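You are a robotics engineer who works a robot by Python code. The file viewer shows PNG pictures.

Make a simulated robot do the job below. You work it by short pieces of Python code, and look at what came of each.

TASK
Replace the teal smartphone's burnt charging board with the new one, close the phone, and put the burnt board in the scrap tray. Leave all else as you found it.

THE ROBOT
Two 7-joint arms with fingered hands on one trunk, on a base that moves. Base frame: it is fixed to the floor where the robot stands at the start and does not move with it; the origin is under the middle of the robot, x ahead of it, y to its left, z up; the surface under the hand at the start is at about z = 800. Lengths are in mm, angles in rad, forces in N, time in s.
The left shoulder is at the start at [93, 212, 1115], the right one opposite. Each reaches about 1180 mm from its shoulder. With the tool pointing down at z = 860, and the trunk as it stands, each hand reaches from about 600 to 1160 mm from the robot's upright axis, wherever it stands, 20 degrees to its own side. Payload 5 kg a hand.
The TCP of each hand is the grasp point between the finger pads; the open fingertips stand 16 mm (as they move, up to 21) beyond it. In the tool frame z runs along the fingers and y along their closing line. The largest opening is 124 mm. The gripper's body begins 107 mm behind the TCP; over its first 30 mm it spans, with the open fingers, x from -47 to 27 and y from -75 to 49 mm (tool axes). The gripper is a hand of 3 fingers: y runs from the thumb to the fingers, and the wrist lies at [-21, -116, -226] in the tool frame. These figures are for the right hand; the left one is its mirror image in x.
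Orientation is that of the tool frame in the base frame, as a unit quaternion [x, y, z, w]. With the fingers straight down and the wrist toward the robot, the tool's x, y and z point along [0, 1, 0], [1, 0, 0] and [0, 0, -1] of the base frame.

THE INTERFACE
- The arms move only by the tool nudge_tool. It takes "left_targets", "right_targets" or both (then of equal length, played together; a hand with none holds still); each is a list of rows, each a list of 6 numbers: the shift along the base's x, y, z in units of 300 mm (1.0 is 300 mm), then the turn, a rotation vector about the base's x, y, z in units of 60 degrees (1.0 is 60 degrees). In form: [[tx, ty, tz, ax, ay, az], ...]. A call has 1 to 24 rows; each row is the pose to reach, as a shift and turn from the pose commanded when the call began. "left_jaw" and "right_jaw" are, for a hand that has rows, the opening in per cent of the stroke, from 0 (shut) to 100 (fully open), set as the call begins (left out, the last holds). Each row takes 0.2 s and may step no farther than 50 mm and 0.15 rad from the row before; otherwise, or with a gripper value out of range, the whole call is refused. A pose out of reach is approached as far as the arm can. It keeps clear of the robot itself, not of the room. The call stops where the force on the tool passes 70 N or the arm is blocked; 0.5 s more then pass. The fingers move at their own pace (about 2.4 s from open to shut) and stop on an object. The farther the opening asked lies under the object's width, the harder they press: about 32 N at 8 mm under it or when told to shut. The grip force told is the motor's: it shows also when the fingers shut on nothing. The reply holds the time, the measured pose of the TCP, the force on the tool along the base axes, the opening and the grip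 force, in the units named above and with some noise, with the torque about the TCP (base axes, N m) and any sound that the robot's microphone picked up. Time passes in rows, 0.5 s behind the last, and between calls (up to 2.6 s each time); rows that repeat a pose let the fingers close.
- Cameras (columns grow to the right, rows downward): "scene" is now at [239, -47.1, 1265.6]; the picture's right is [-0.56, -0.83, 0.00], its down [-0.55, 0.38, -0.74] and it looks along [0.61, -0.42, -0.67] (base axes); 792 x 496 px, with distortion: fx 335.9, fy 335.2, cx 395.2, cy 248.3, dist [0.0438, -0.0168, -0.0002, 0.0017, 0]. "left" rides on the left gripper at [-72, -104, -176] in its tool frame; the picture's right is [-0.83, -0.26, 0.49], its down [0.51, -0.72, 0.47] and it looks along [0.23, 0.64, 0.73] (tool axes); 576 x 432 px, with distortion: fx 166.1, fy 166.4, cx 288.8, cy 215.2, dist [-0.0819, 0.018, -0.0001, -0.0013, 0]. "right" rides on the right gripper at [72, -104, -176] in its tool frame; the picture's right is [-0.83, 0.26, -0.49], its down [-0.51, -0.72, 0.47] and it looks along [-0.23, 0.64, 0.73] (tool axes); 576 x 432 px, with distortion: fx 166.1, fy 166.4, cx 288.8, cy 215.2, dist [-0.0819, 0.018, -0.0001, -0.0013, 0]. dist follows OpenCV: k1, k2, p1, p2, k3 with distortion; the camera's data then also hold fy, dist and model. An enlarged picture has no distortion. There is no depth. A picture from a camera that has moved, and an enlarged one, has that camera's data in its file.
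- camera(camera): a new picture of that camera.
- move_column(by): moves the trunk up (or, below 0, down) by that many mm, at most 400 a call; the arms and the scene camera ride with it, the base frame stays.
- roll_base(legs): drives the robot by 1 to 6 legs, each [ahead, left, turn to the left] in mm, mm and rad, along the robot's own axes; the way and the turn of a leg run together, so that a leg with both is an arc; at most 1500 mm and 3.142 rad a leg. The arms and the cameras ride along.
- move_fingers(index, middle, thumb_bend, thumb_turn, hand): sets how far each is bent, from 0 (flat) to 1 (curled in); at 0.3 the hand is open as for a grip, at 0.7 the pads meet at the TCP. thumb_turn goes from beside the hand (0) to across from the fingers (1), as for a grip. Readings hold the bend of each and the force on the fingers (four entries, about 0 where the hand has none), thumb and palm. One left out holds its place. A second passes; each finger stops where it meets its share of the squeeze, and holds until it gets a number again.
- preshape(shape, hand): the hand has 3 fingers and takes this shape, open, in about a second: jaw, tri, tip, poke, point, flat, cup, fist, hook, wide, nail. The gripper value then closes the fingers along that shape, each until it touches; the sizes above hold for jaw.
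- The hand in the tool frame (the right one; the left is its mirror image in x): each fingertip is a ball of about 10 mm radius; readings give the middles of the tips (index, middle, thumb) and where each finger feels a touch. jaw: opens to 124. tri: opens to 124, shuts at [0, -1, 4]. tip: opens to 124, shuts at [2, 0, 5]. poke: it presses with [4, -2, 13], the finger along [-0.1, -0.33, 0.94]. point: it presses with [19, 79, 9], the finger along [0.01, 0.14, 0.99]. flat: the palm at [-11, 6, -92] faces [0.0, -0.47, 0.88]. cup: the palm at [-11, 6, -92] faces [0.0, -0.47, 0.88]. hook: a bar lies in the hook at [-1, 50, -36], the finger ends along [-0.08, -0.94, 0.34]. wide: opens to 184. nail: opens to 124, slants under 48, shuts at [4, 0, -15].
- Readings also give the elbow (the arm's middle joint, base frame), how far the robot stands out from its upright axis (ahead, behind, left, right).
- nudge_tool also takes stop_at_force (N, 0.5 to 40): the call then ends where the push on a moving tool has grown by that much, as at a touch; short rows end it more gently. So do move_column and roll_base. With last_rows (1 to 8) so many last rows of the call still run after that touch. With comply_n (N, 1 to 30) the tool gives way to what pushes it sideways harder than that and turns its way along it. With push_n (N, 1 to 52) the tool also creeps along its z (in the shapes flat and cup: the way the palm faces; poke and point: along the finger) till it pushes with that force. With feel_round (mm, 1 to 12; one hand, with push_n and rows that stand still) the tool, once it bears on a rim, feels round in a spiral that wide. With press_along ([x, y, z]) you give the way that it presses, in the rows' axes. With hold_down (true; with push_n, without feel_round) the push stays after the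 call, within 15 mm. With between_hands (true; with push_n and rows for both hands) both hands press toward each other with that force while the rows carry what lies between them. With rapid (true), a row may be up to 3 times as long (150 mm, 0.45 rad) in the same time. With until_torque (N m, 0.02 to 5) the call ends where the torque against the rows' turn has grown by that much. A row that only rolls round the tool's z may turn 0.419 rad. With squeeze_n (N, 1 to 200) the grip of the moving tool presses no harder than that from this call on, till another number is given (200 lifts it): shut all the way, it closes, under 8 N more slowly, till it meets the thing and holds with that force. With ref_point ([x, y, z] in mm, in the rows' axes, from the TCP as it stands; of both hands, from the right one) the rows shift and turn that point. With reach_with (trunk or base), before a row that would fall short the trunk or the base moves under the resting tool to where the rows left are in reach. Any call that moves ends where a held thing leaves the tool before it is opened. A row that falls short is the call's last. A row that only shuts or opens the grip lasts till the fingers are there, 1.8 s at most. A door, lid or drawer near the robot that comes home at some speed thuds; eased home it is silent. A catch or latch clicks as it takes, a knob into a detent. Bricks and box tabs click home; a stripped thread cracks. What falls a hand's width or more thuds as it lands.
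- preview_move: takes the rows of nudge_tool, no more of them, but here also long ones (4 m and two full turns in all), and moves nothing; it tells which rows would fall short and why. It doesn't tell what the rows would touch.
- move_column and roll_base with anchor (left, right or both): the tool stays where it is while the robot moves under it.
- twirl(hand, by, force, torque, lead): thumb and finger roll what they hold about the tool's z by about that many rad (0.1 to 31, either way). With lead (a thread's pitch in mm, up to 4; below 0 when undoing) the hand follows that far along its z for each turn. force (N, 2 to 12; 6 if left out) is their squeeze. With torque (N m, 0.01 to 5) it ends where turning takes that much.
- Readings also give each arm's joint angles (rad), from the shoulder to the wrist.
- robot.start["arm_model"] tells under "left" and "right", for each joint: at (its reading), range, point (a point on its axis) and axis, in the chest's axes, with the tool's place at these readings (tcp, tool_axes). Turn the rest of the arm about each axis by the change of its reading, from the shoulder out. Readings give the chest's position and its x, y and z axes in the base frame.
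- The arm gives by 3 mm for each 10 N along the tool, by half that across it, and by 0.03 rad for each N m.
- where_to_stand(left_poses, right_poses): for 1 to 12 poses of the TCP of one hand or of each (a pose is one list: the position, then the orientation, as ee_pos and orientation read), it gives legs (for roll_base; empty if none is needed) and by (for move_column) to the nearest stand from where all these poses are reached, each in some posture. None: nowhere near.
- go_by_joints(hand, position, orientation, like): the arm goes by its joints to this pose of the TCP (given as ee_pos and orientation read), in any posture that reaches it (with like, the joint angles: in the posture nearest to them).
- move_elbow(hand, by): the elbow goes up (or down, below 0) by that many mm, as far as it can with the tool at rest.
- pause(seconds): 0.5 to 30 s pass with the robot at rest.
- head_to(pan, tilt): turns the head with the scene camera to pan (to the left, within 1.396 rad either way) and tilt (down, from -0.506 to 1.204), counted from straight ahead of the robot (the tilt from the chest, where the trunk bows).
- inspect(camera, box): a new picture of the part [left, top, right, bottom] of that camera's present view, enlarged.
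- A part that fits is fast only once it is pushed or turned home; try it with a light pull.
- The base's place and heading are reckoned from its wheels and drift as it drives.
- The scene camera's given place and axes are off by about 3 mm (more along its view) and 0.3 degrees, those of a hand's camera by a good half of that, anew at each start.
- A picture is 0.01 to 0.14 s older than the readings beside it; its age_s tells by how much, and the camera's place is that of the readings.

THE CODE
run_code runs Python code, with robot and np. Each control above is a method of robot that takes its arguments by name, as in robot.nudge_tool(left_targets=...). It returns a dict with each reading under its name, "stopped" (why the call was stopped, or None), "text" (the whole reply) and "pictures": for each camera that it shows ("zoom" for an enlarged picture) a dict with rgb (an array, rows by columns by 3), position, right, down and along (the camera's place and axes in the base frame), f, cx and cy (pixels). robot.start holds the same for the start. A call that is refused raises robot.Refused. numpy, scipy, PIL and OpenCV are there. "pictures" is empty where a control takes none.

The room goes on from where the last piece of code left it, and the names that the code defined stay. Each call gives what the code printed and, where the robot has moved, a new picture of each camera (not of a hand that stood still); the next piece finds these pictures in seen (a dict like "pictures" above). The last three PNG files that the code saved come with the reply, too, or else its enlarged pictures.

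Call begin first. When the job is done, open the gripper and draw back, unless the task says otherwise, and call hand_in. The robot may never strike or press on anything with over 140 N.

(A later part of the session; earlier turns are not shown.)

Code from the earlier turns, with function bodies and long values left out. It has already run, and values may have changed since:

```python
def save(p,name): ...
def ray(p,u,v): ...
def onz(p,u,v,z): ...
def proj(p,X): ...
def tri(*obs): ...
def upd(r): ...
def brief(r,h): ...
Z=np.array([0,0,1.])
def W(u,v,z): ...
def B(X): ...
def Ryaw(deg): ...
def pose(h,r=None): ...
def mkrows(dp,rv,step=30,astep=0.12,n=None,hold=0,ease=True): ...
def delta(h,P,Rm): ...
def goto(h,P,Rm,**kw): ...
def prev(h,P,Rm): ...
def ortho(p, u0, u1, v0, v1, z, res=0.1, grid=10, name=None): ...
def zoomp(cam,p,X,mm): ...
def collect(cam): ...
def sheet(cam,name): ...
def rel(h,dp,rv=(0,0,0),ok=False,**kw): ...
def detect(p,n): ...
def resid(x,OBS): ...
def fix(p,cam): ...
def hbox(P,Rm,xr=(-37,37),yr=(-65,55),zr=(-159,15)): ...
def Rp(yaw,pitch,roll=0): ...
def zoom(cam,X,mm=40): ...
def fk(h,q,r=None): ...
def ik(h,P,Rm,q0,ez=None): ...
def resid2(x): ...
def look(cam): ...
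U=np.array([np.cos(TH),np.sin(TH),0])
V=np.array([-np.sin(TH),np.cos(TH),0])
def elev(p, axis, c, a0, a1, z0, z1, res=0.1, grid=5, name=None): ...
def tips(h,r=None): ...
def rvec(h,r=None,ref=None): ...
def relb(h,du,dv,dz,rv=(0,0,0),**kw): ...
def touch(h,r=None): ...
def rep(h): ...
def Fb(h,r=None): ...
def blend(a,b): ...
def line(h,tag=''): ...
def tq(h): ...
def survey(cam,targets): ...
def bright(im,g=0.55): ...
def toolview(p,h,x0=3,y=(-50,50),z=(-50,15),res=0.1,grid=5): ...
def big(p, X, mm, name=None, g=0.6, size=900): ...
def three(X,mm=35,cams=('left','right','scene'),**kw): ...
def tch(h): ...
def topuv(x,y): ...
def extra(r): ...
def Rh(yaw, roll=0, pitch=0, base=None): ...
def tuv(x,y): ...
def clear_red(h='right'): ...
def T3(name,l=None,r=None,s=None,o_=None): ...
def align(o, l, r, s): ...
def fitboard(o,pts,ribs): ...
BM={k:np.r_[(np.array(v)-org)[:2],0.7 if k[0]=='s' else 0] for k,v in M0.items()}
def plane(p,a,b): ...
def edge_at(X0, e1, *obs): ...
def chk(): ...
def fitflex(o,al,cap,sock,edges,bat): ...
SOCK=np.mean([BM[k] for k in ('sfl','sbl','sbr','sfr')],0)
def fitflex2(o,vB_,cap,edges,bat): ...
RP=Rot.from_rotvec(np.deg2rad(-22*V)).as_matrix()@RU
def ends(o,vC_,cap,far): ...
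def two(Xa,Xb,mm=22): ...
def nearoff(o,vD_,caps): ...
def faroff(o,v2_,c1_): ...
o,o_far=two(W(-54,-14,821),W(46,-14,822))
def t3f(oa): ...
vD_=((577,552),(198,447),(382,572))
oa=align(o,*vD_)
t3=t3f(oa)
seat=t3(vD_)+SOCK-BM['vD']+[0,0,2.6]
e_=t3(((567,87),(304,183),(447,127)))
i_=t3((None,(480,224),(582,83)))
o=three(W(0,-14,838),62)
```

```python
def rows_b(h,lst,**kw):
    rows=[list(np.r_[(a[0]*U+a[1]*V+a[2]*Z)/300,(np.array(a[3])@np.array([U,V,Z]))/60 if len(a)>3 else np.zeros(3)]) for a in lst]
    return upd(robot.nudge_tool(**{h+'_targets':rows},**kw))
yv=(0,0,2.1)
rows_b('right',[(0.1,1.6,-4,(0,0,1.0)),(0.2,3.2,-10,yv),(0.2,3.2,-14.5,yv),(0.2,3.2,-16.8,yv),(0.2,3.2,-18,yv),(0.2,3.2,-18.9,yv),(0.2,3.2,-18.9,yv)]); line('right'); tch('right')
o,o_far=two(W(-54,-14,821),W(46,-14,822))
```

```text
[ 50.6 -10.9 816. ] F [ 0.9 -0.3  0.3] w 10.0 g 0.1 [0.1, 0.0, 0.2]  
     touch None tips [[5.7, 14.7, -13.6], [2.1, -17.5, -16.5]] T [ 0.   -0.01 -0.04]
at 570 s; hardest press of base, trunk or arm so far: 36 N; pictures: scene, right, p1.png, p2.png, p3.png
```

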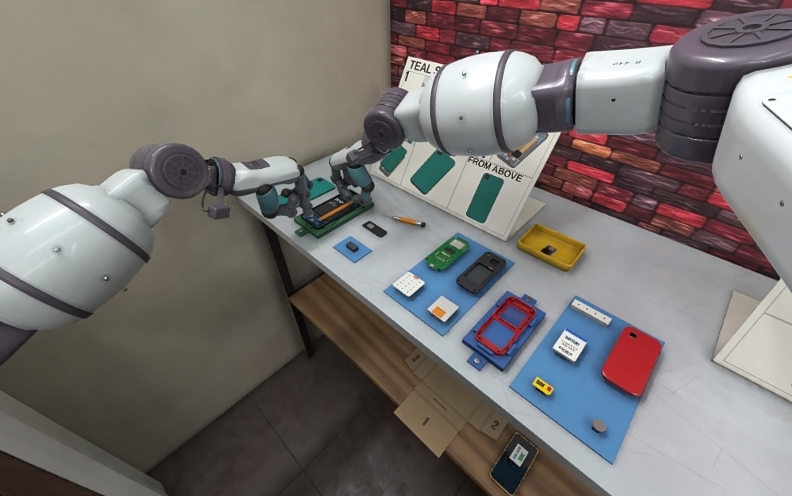

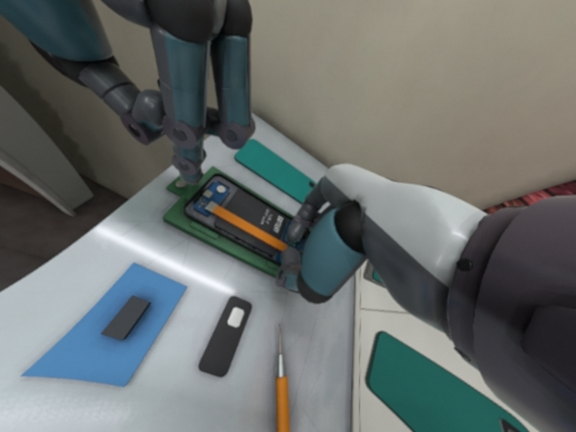

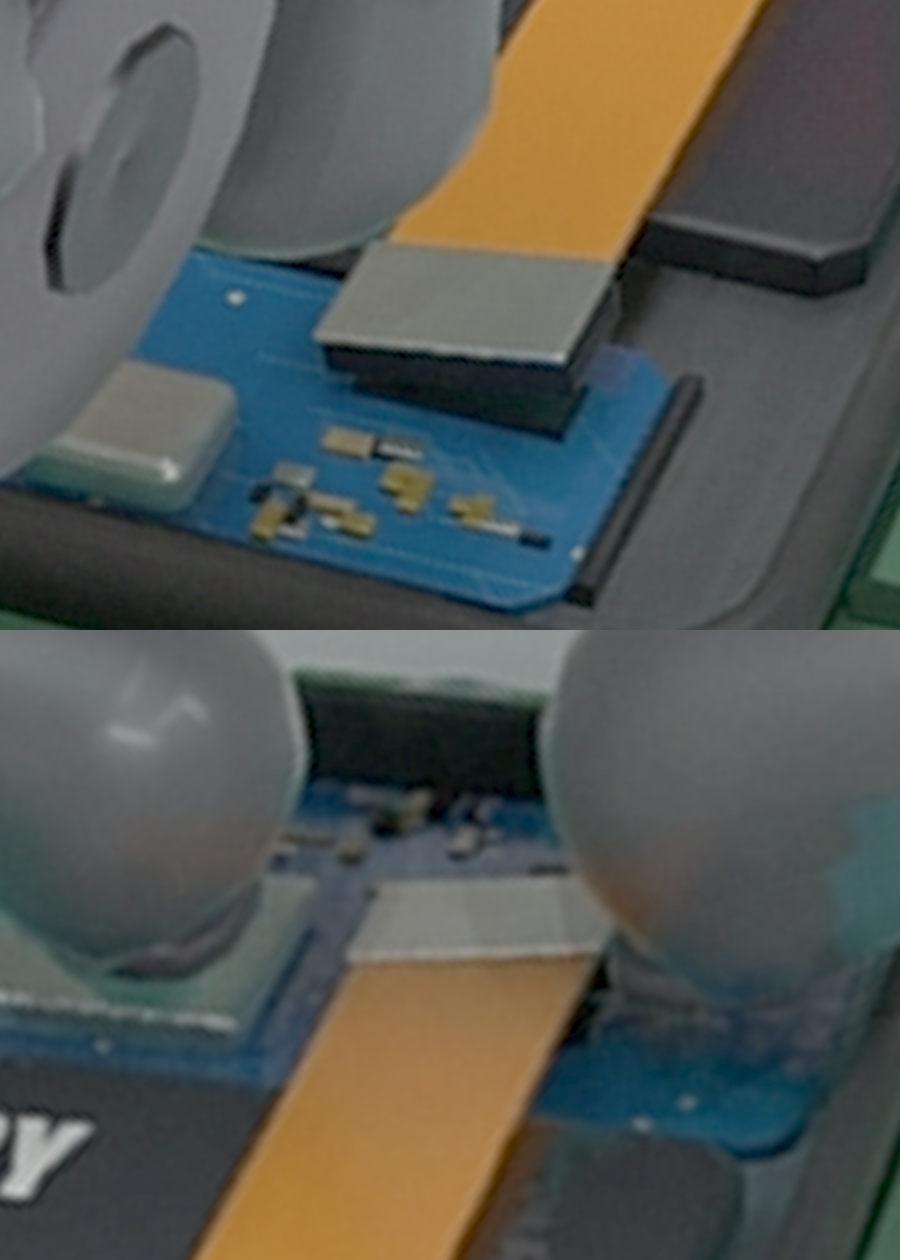

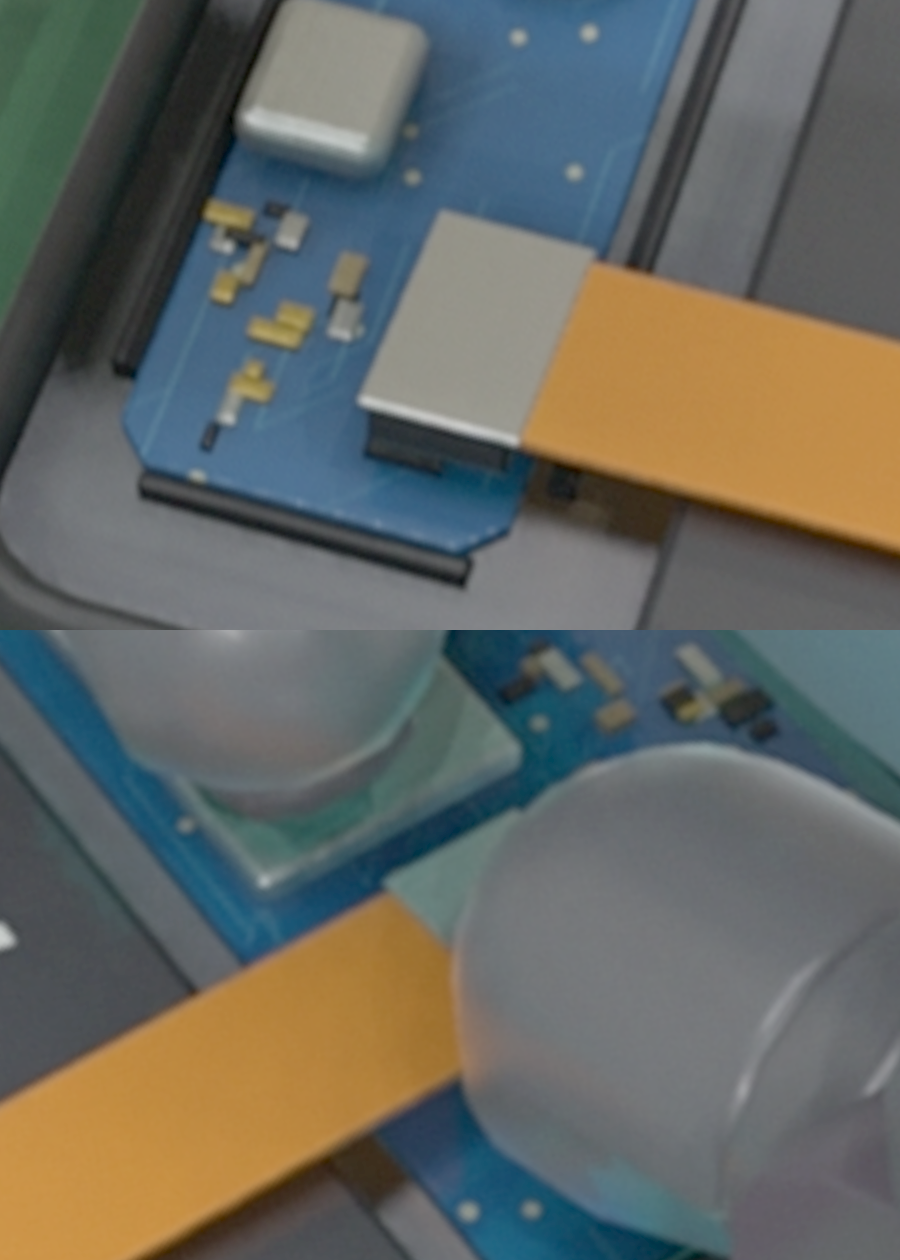

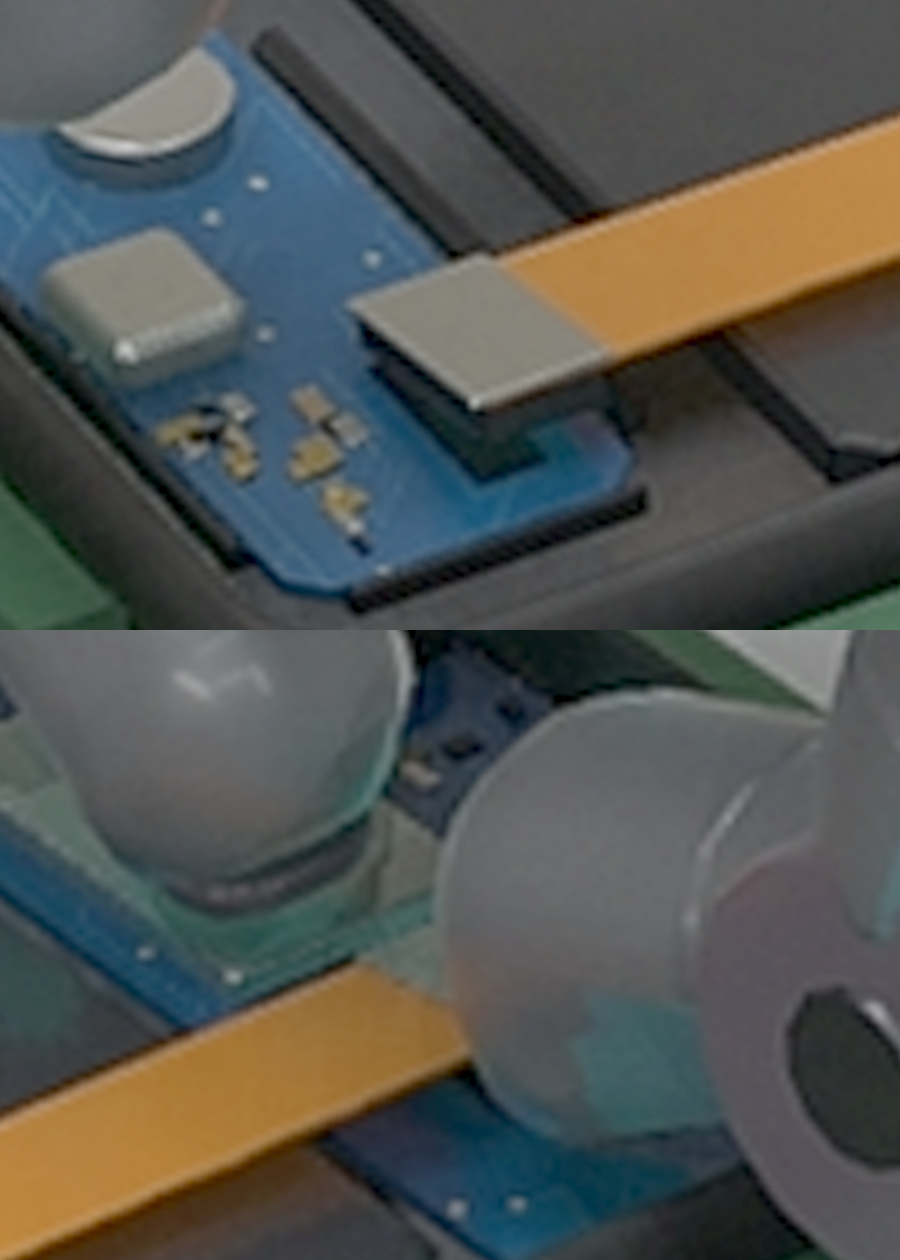

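```python
a=nearoff(o,((577,552),(197,477),(382,571)),[((313,339),(441,211),(346,303)),((371,242),(597,250),(481,253)),((617,265),(519,444),(616,358)),((564,357),(360,398),(475,403))])
b=faroff(o_far,((643,495),(469,582),(456,579)),((346,329),(385,252),(355,328)))
```

```text
near offset [1.8  1.04 0.85]
far offset [ 1.53 -0.03  0.45]
at 570 s; hardest press of base, trunk or arm so far: 36 N; pictures: none, as the robot has not moved
```

```python
yv=(0,0,0.5)
rows_b('right',[(-1.6,0.1,0,yv),(-1.6,0.1,-0.8,yv),(-1.6,0.1,-1.9,yv),(-1.6,0.1,-1.9,yv)]); line('right'); tch('right')
o,o_far=two(W(-54,-14,821),W(46,-14,822))
```

```text
[ 49.2  -9.6 814.8] F [-0.3 -0.1  0. ] w 9.8 g 0.1 [0.1, 0.0, 0.1]  
     touch None tips [[5.7, 14.7, -13.6], [2.1, -17.5, -16.5]] T [-0.03  0.02 -0.01]
at 571 s; hardest press of base, trunk or arm so far: 36 N; pictures: scene, p1.png, p2.png, p3.png
```

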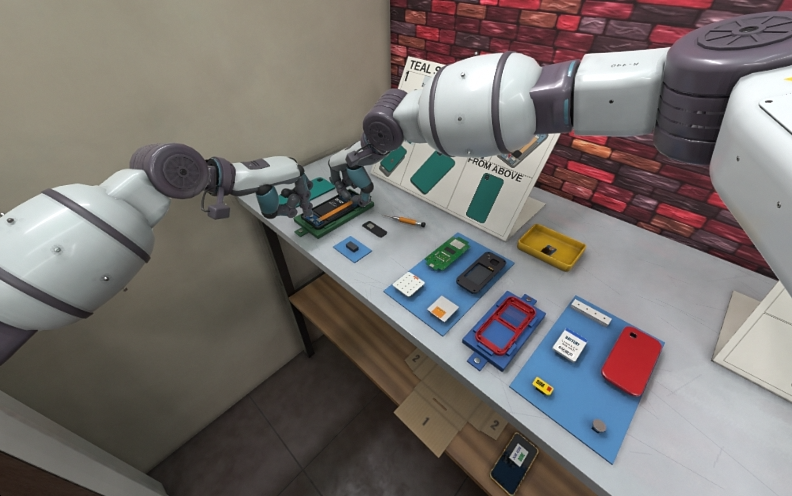

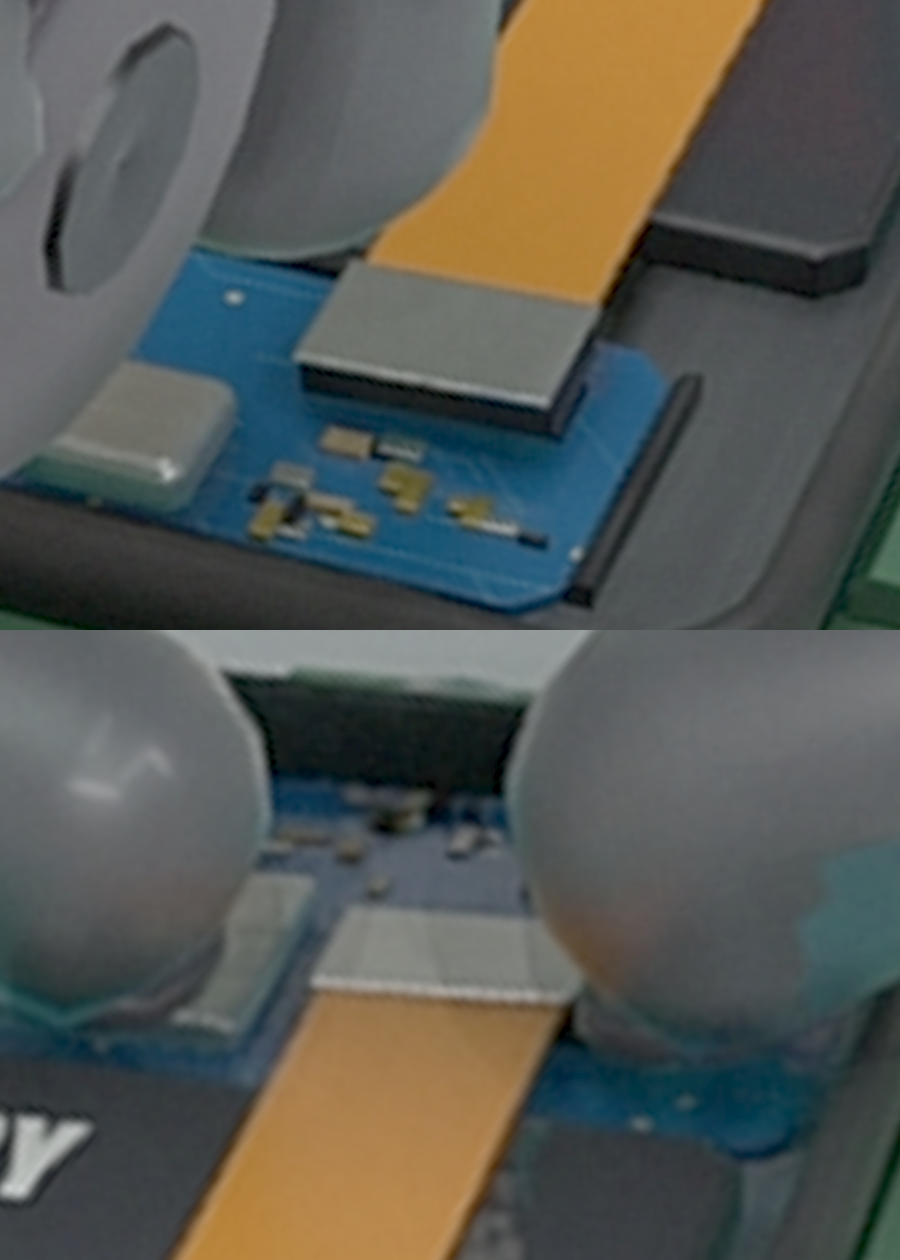

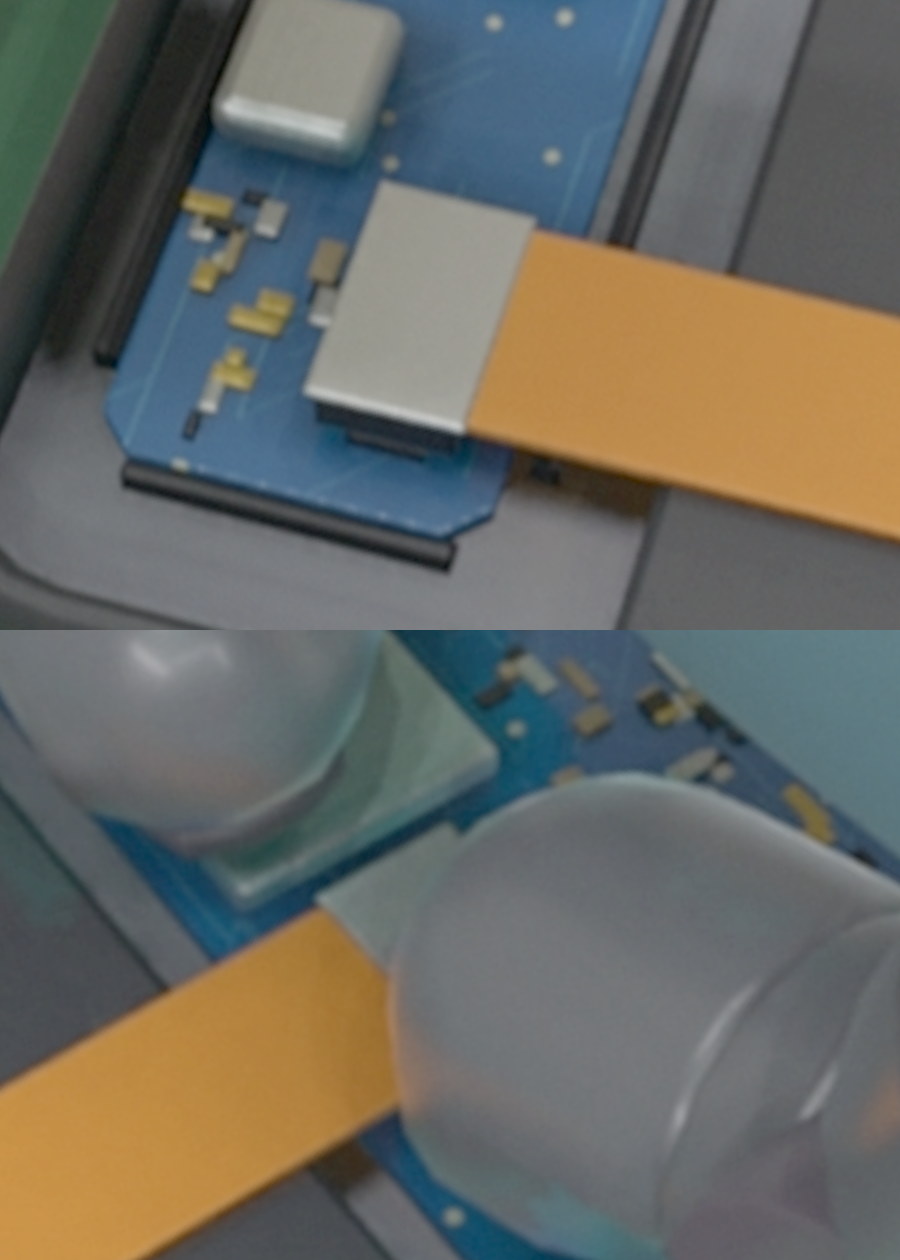

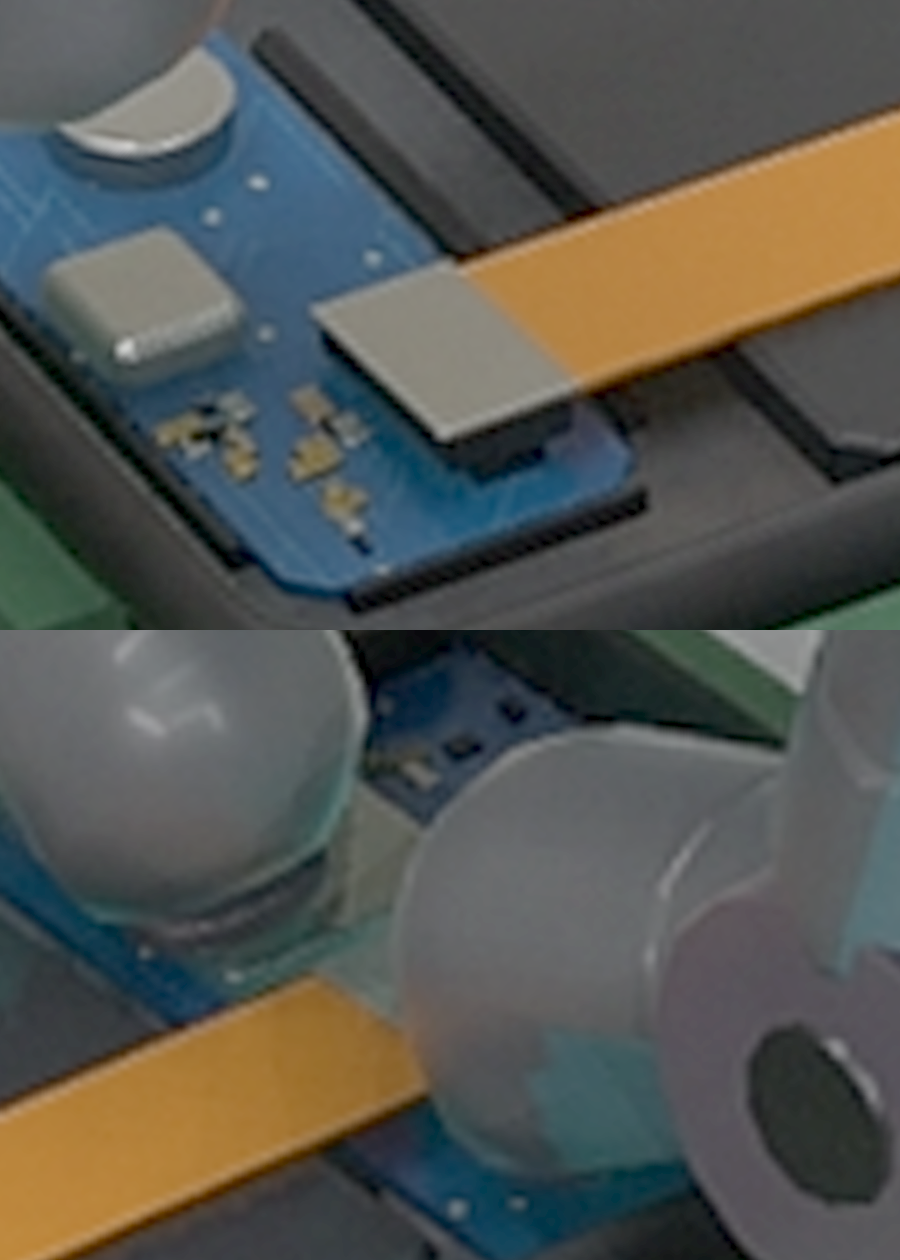

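```python
a=nearoff(o,((576,552),(180,464),(381,571)),[((294,357),(381,180),(310,307)),((353,261),(537,217),(447,259)),((603,308),(466,431),(582,390)),((548,403),(305,391),(444,441))])
b=faroff(o_far,((642,493),(455,587),(456,579)),((311,355),(314,269),(311,342)))
```

```text
near offset [-0.14  1.04  0.28]
far offset [-0.56  1.09 -0.16]
at 571 s; hardest press of base, trunk or arm so far: 36 N; pictures: none, as the robot has not moved
```

```python
rows_b('right',[(0.2,-0.7,0),(0.3,-1.4,0),(0.3,-1.4,0),(0.3,-1.4,0)]); line('right'); tch('right')
o,o_far=two(W(-54,-14,821),W(46,-14,822))
```

```text
[ 49.3 -11.9 813.5] F [0.1 0.  0.3] w 10.6 g 0.1 [0.2, 0.0, 0.2]  
     touch None tips [[5.7, 14.7, -13.6], [1.1, -16.9, -16.2]] T [ 0.    0.02 -0.02]
at 572 s; hardest press of base, trunk or arm so far: 36 N; pictures: scene, p1.png, p2.png, p3.png
```

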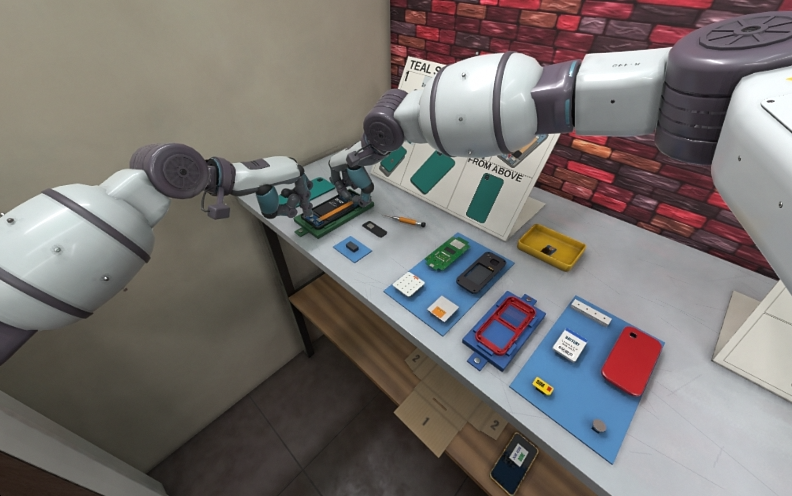

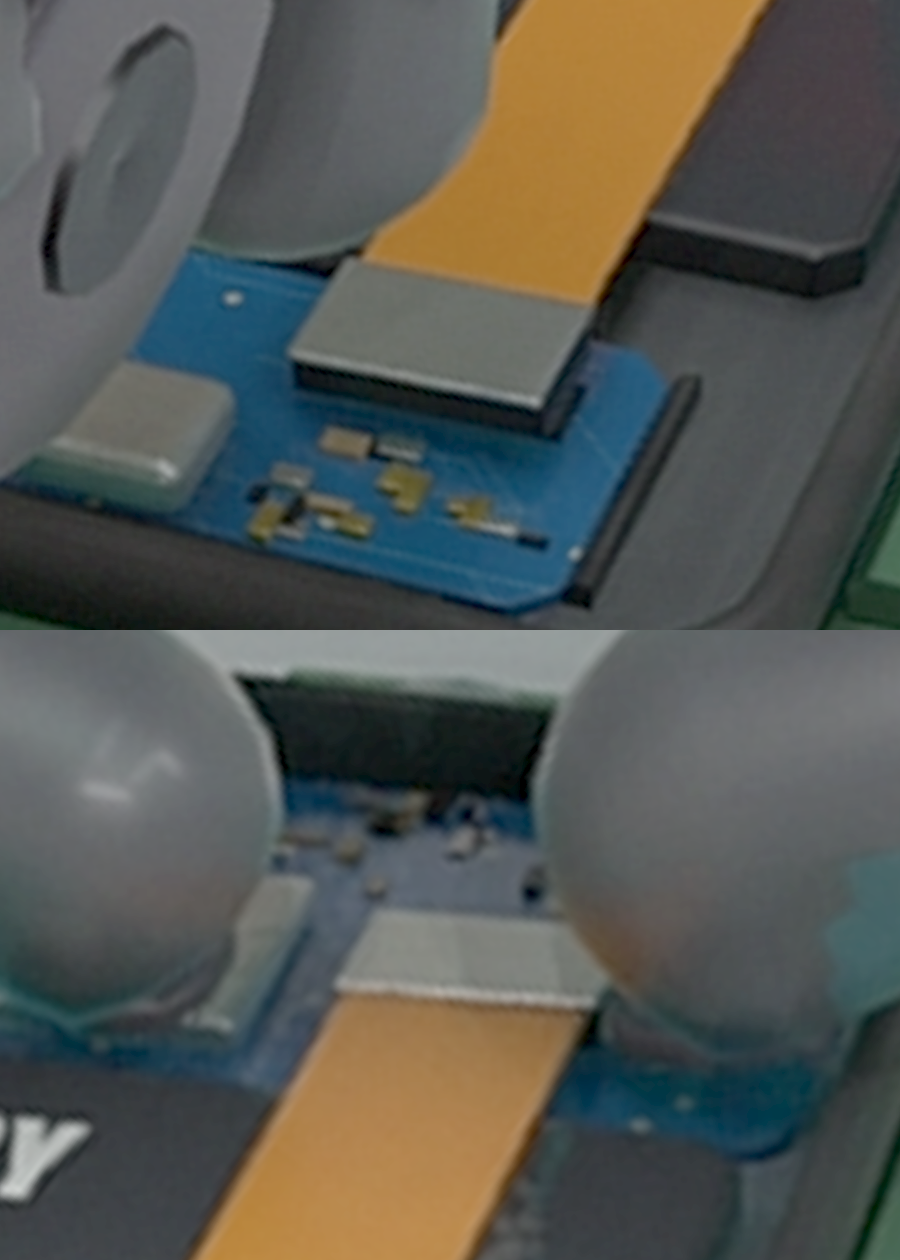

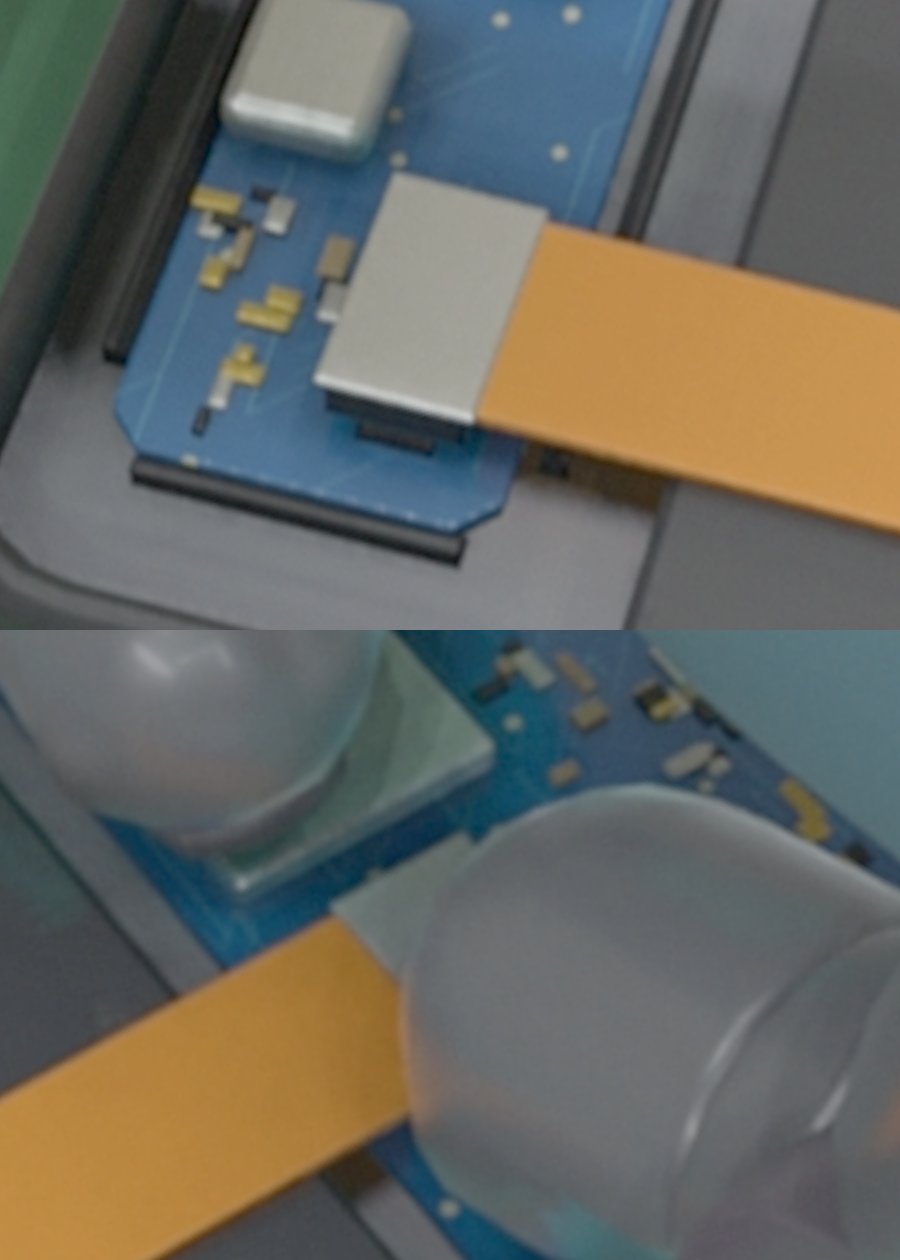

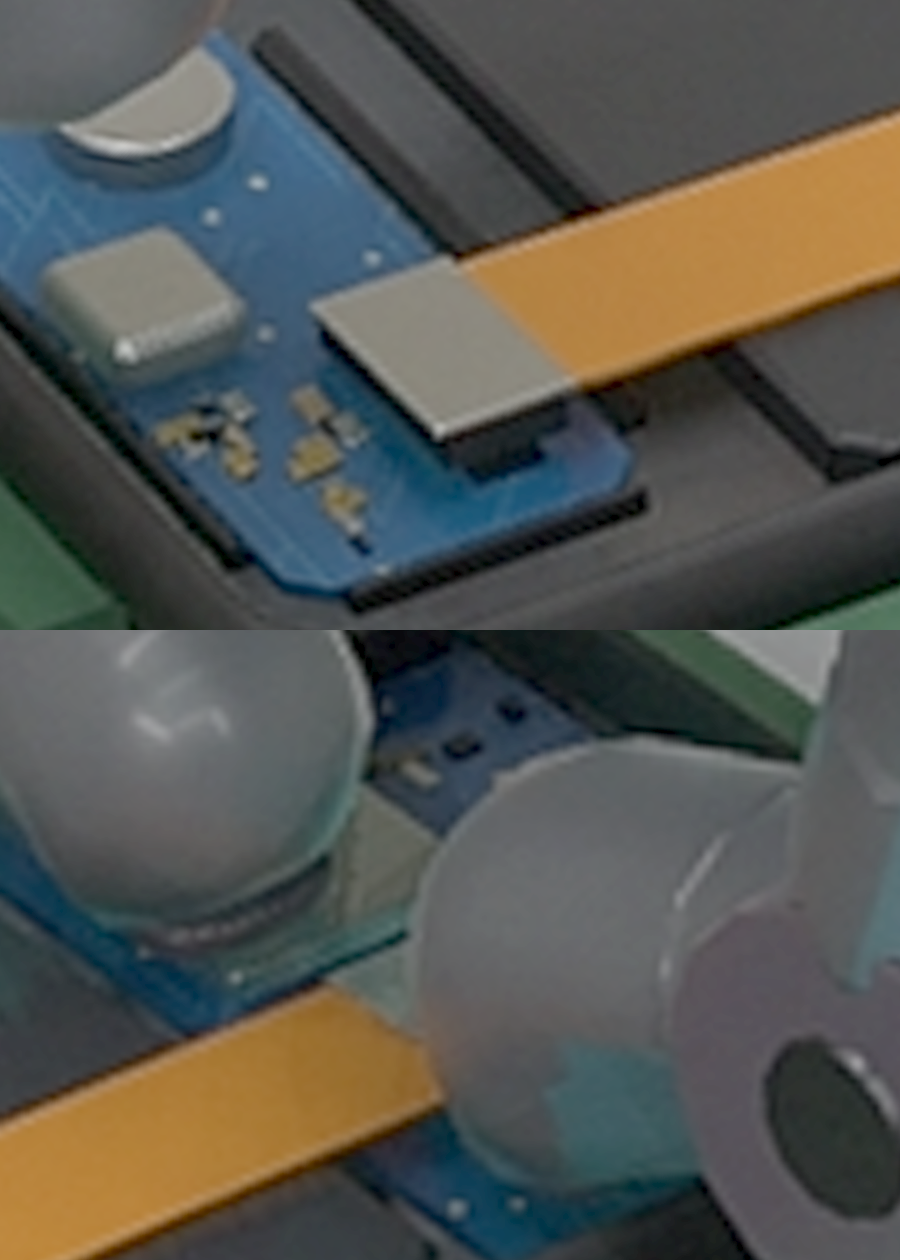

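```python
yv=(0,0,0.8)
rows_b('right',[(0,0,0,(0,0,0.4)),(0,0,0,yv),(0,0,0,yv),(0,0,0,yv)]); line('right'); tch('right')
o,o_far=two(W(-54,-14,821),W(46,-14,822))
```

```text
[ 49.3 -11.9 813.7] F [ 0.1 -0.1 -0.1] w 10.0 g 0.0 [0.0, 0.0, 0.0]  
     touch None tips [[4.5, 16.3, -13.6], [3.3, -15.5, -15.5]] T [-0.02  0.   -0.01]
at 573 s; hardest press of base, trunk or arm so far: 36 N; pictures: scene, p1.png, p2.png, p3.png
```

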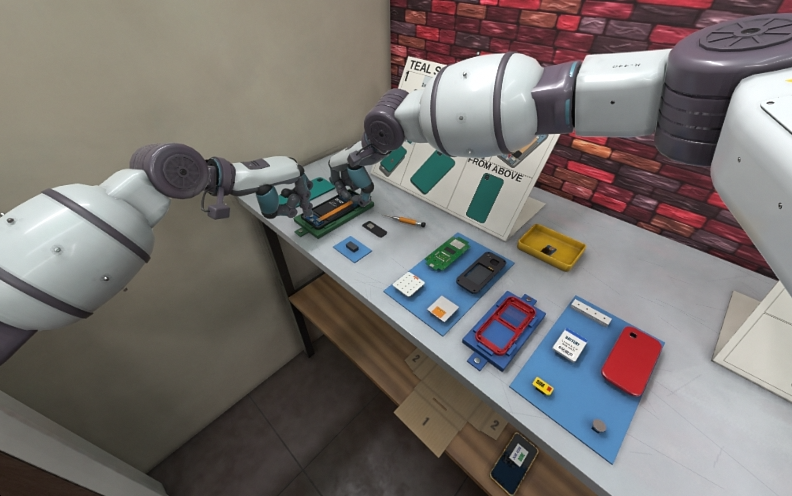

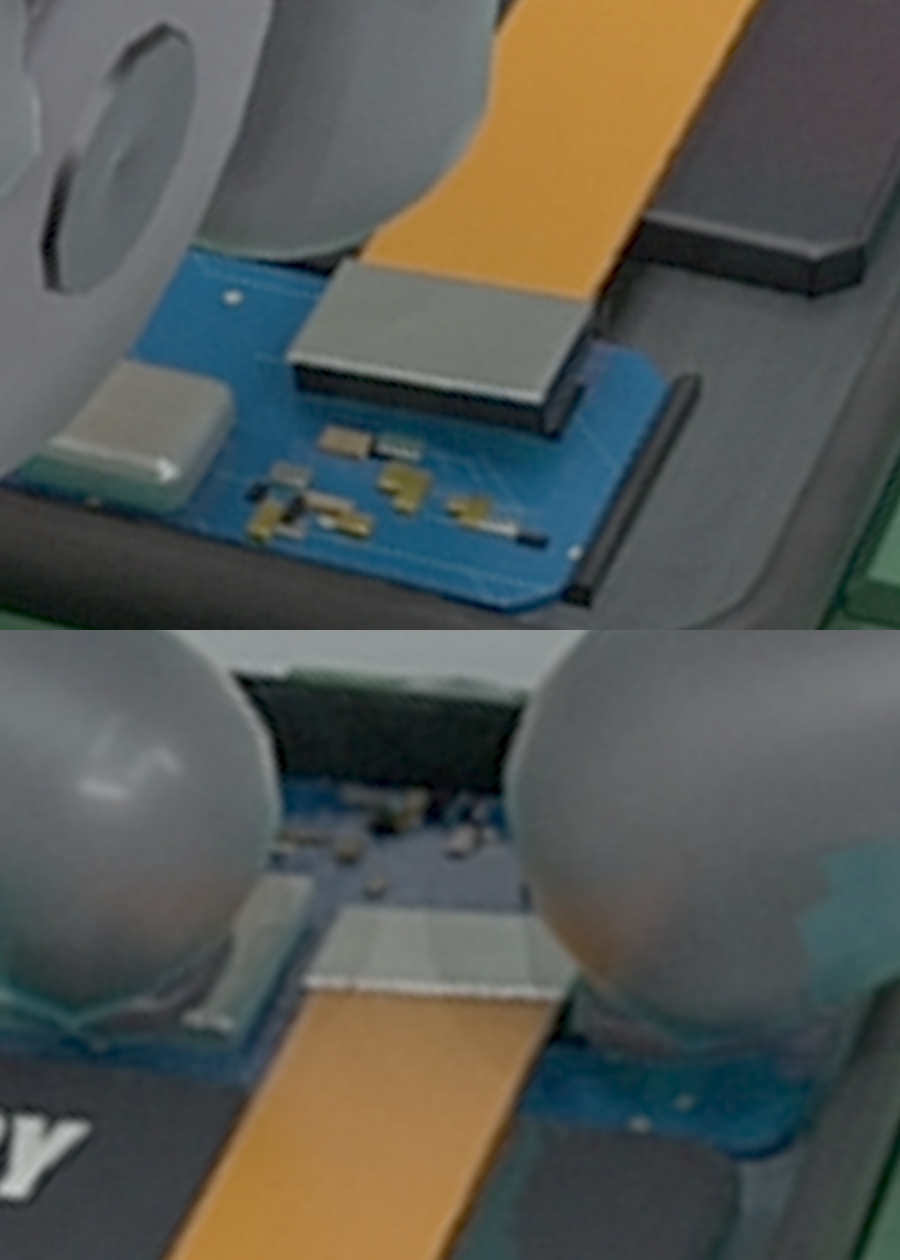

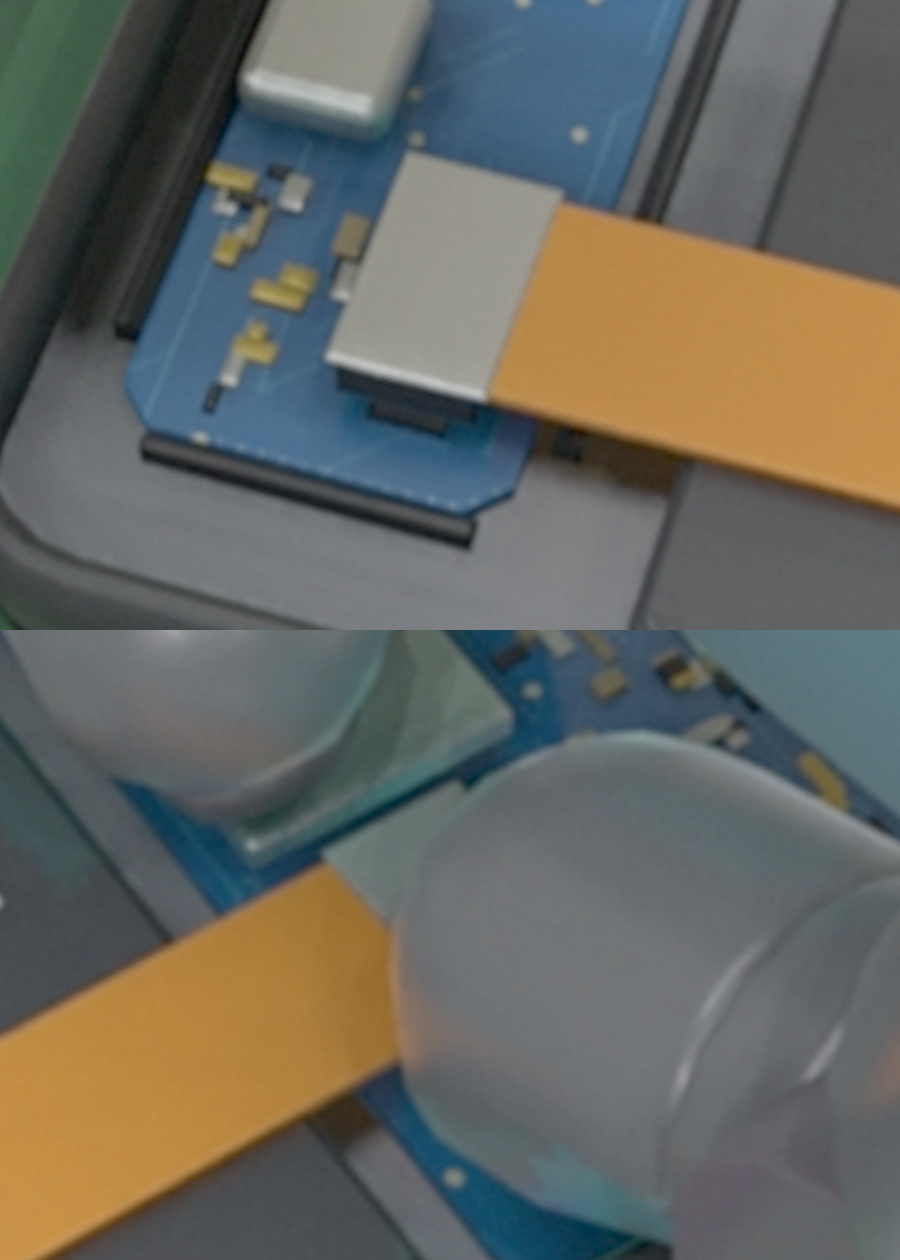

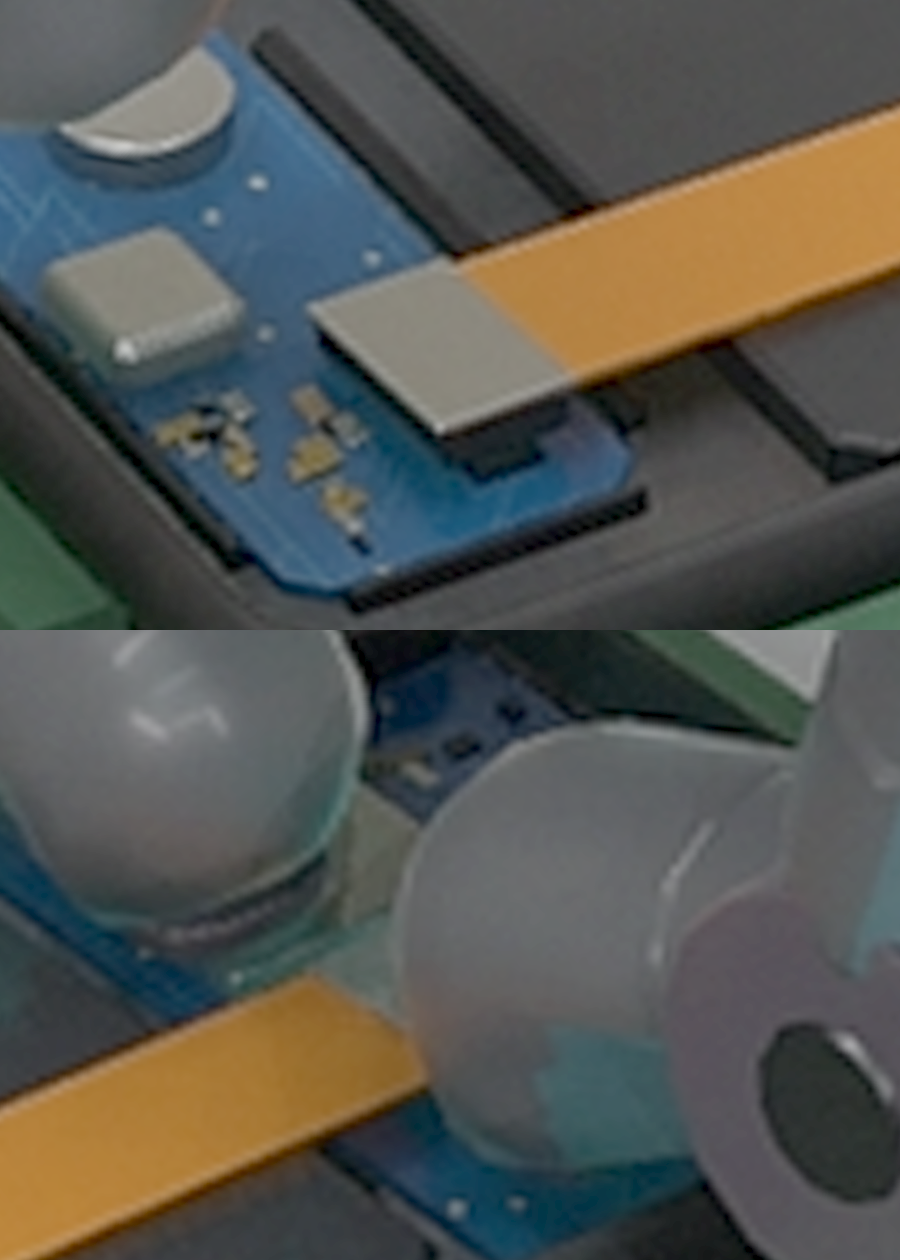

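```python
line('left')
goto('left',W(-8,-9,853),RP,step=15,hold=0,quiet=True); line('left')
goto('left',W(-8,-9,836),RP,step=6,hold=1,quiet=True); line('left'); line('right'); tch('right')
o=three(W(-3,-14,823),62)
```

```text
[-81.8 -10.3 856.9] F [ 0.2  0.2 -0. ] w 0.0 g 0.0 [0.0, 0.0, 0.0]  
 [ -7.1  -7.8 855.4] F [-2.8 -0.6 -0.2] w 0.0 g 0.0 [0.0, 0.1, 0.0]  
 [ -9.4 -10.2 836.7] F [0.6 0.4 0.1] w 0.0 g 0.0 [0.0, 0.0, 0.1]  
 [ 48.6 -10.7 814. ] F [ 0.4  0.2 -0.5] w 10.0 g 0.0 [0.0, 0.0, 0.1]  
     touch None tips [[4.5, 16.3, -13.6], [3.3, -15.5, -15.5]] T [-0.01  0.01 -0.04]
at 576 s; hardest press of base, trunk or arm so far: 36 N; pictures: scene, left, o1.png, o2.png, o3.png
```

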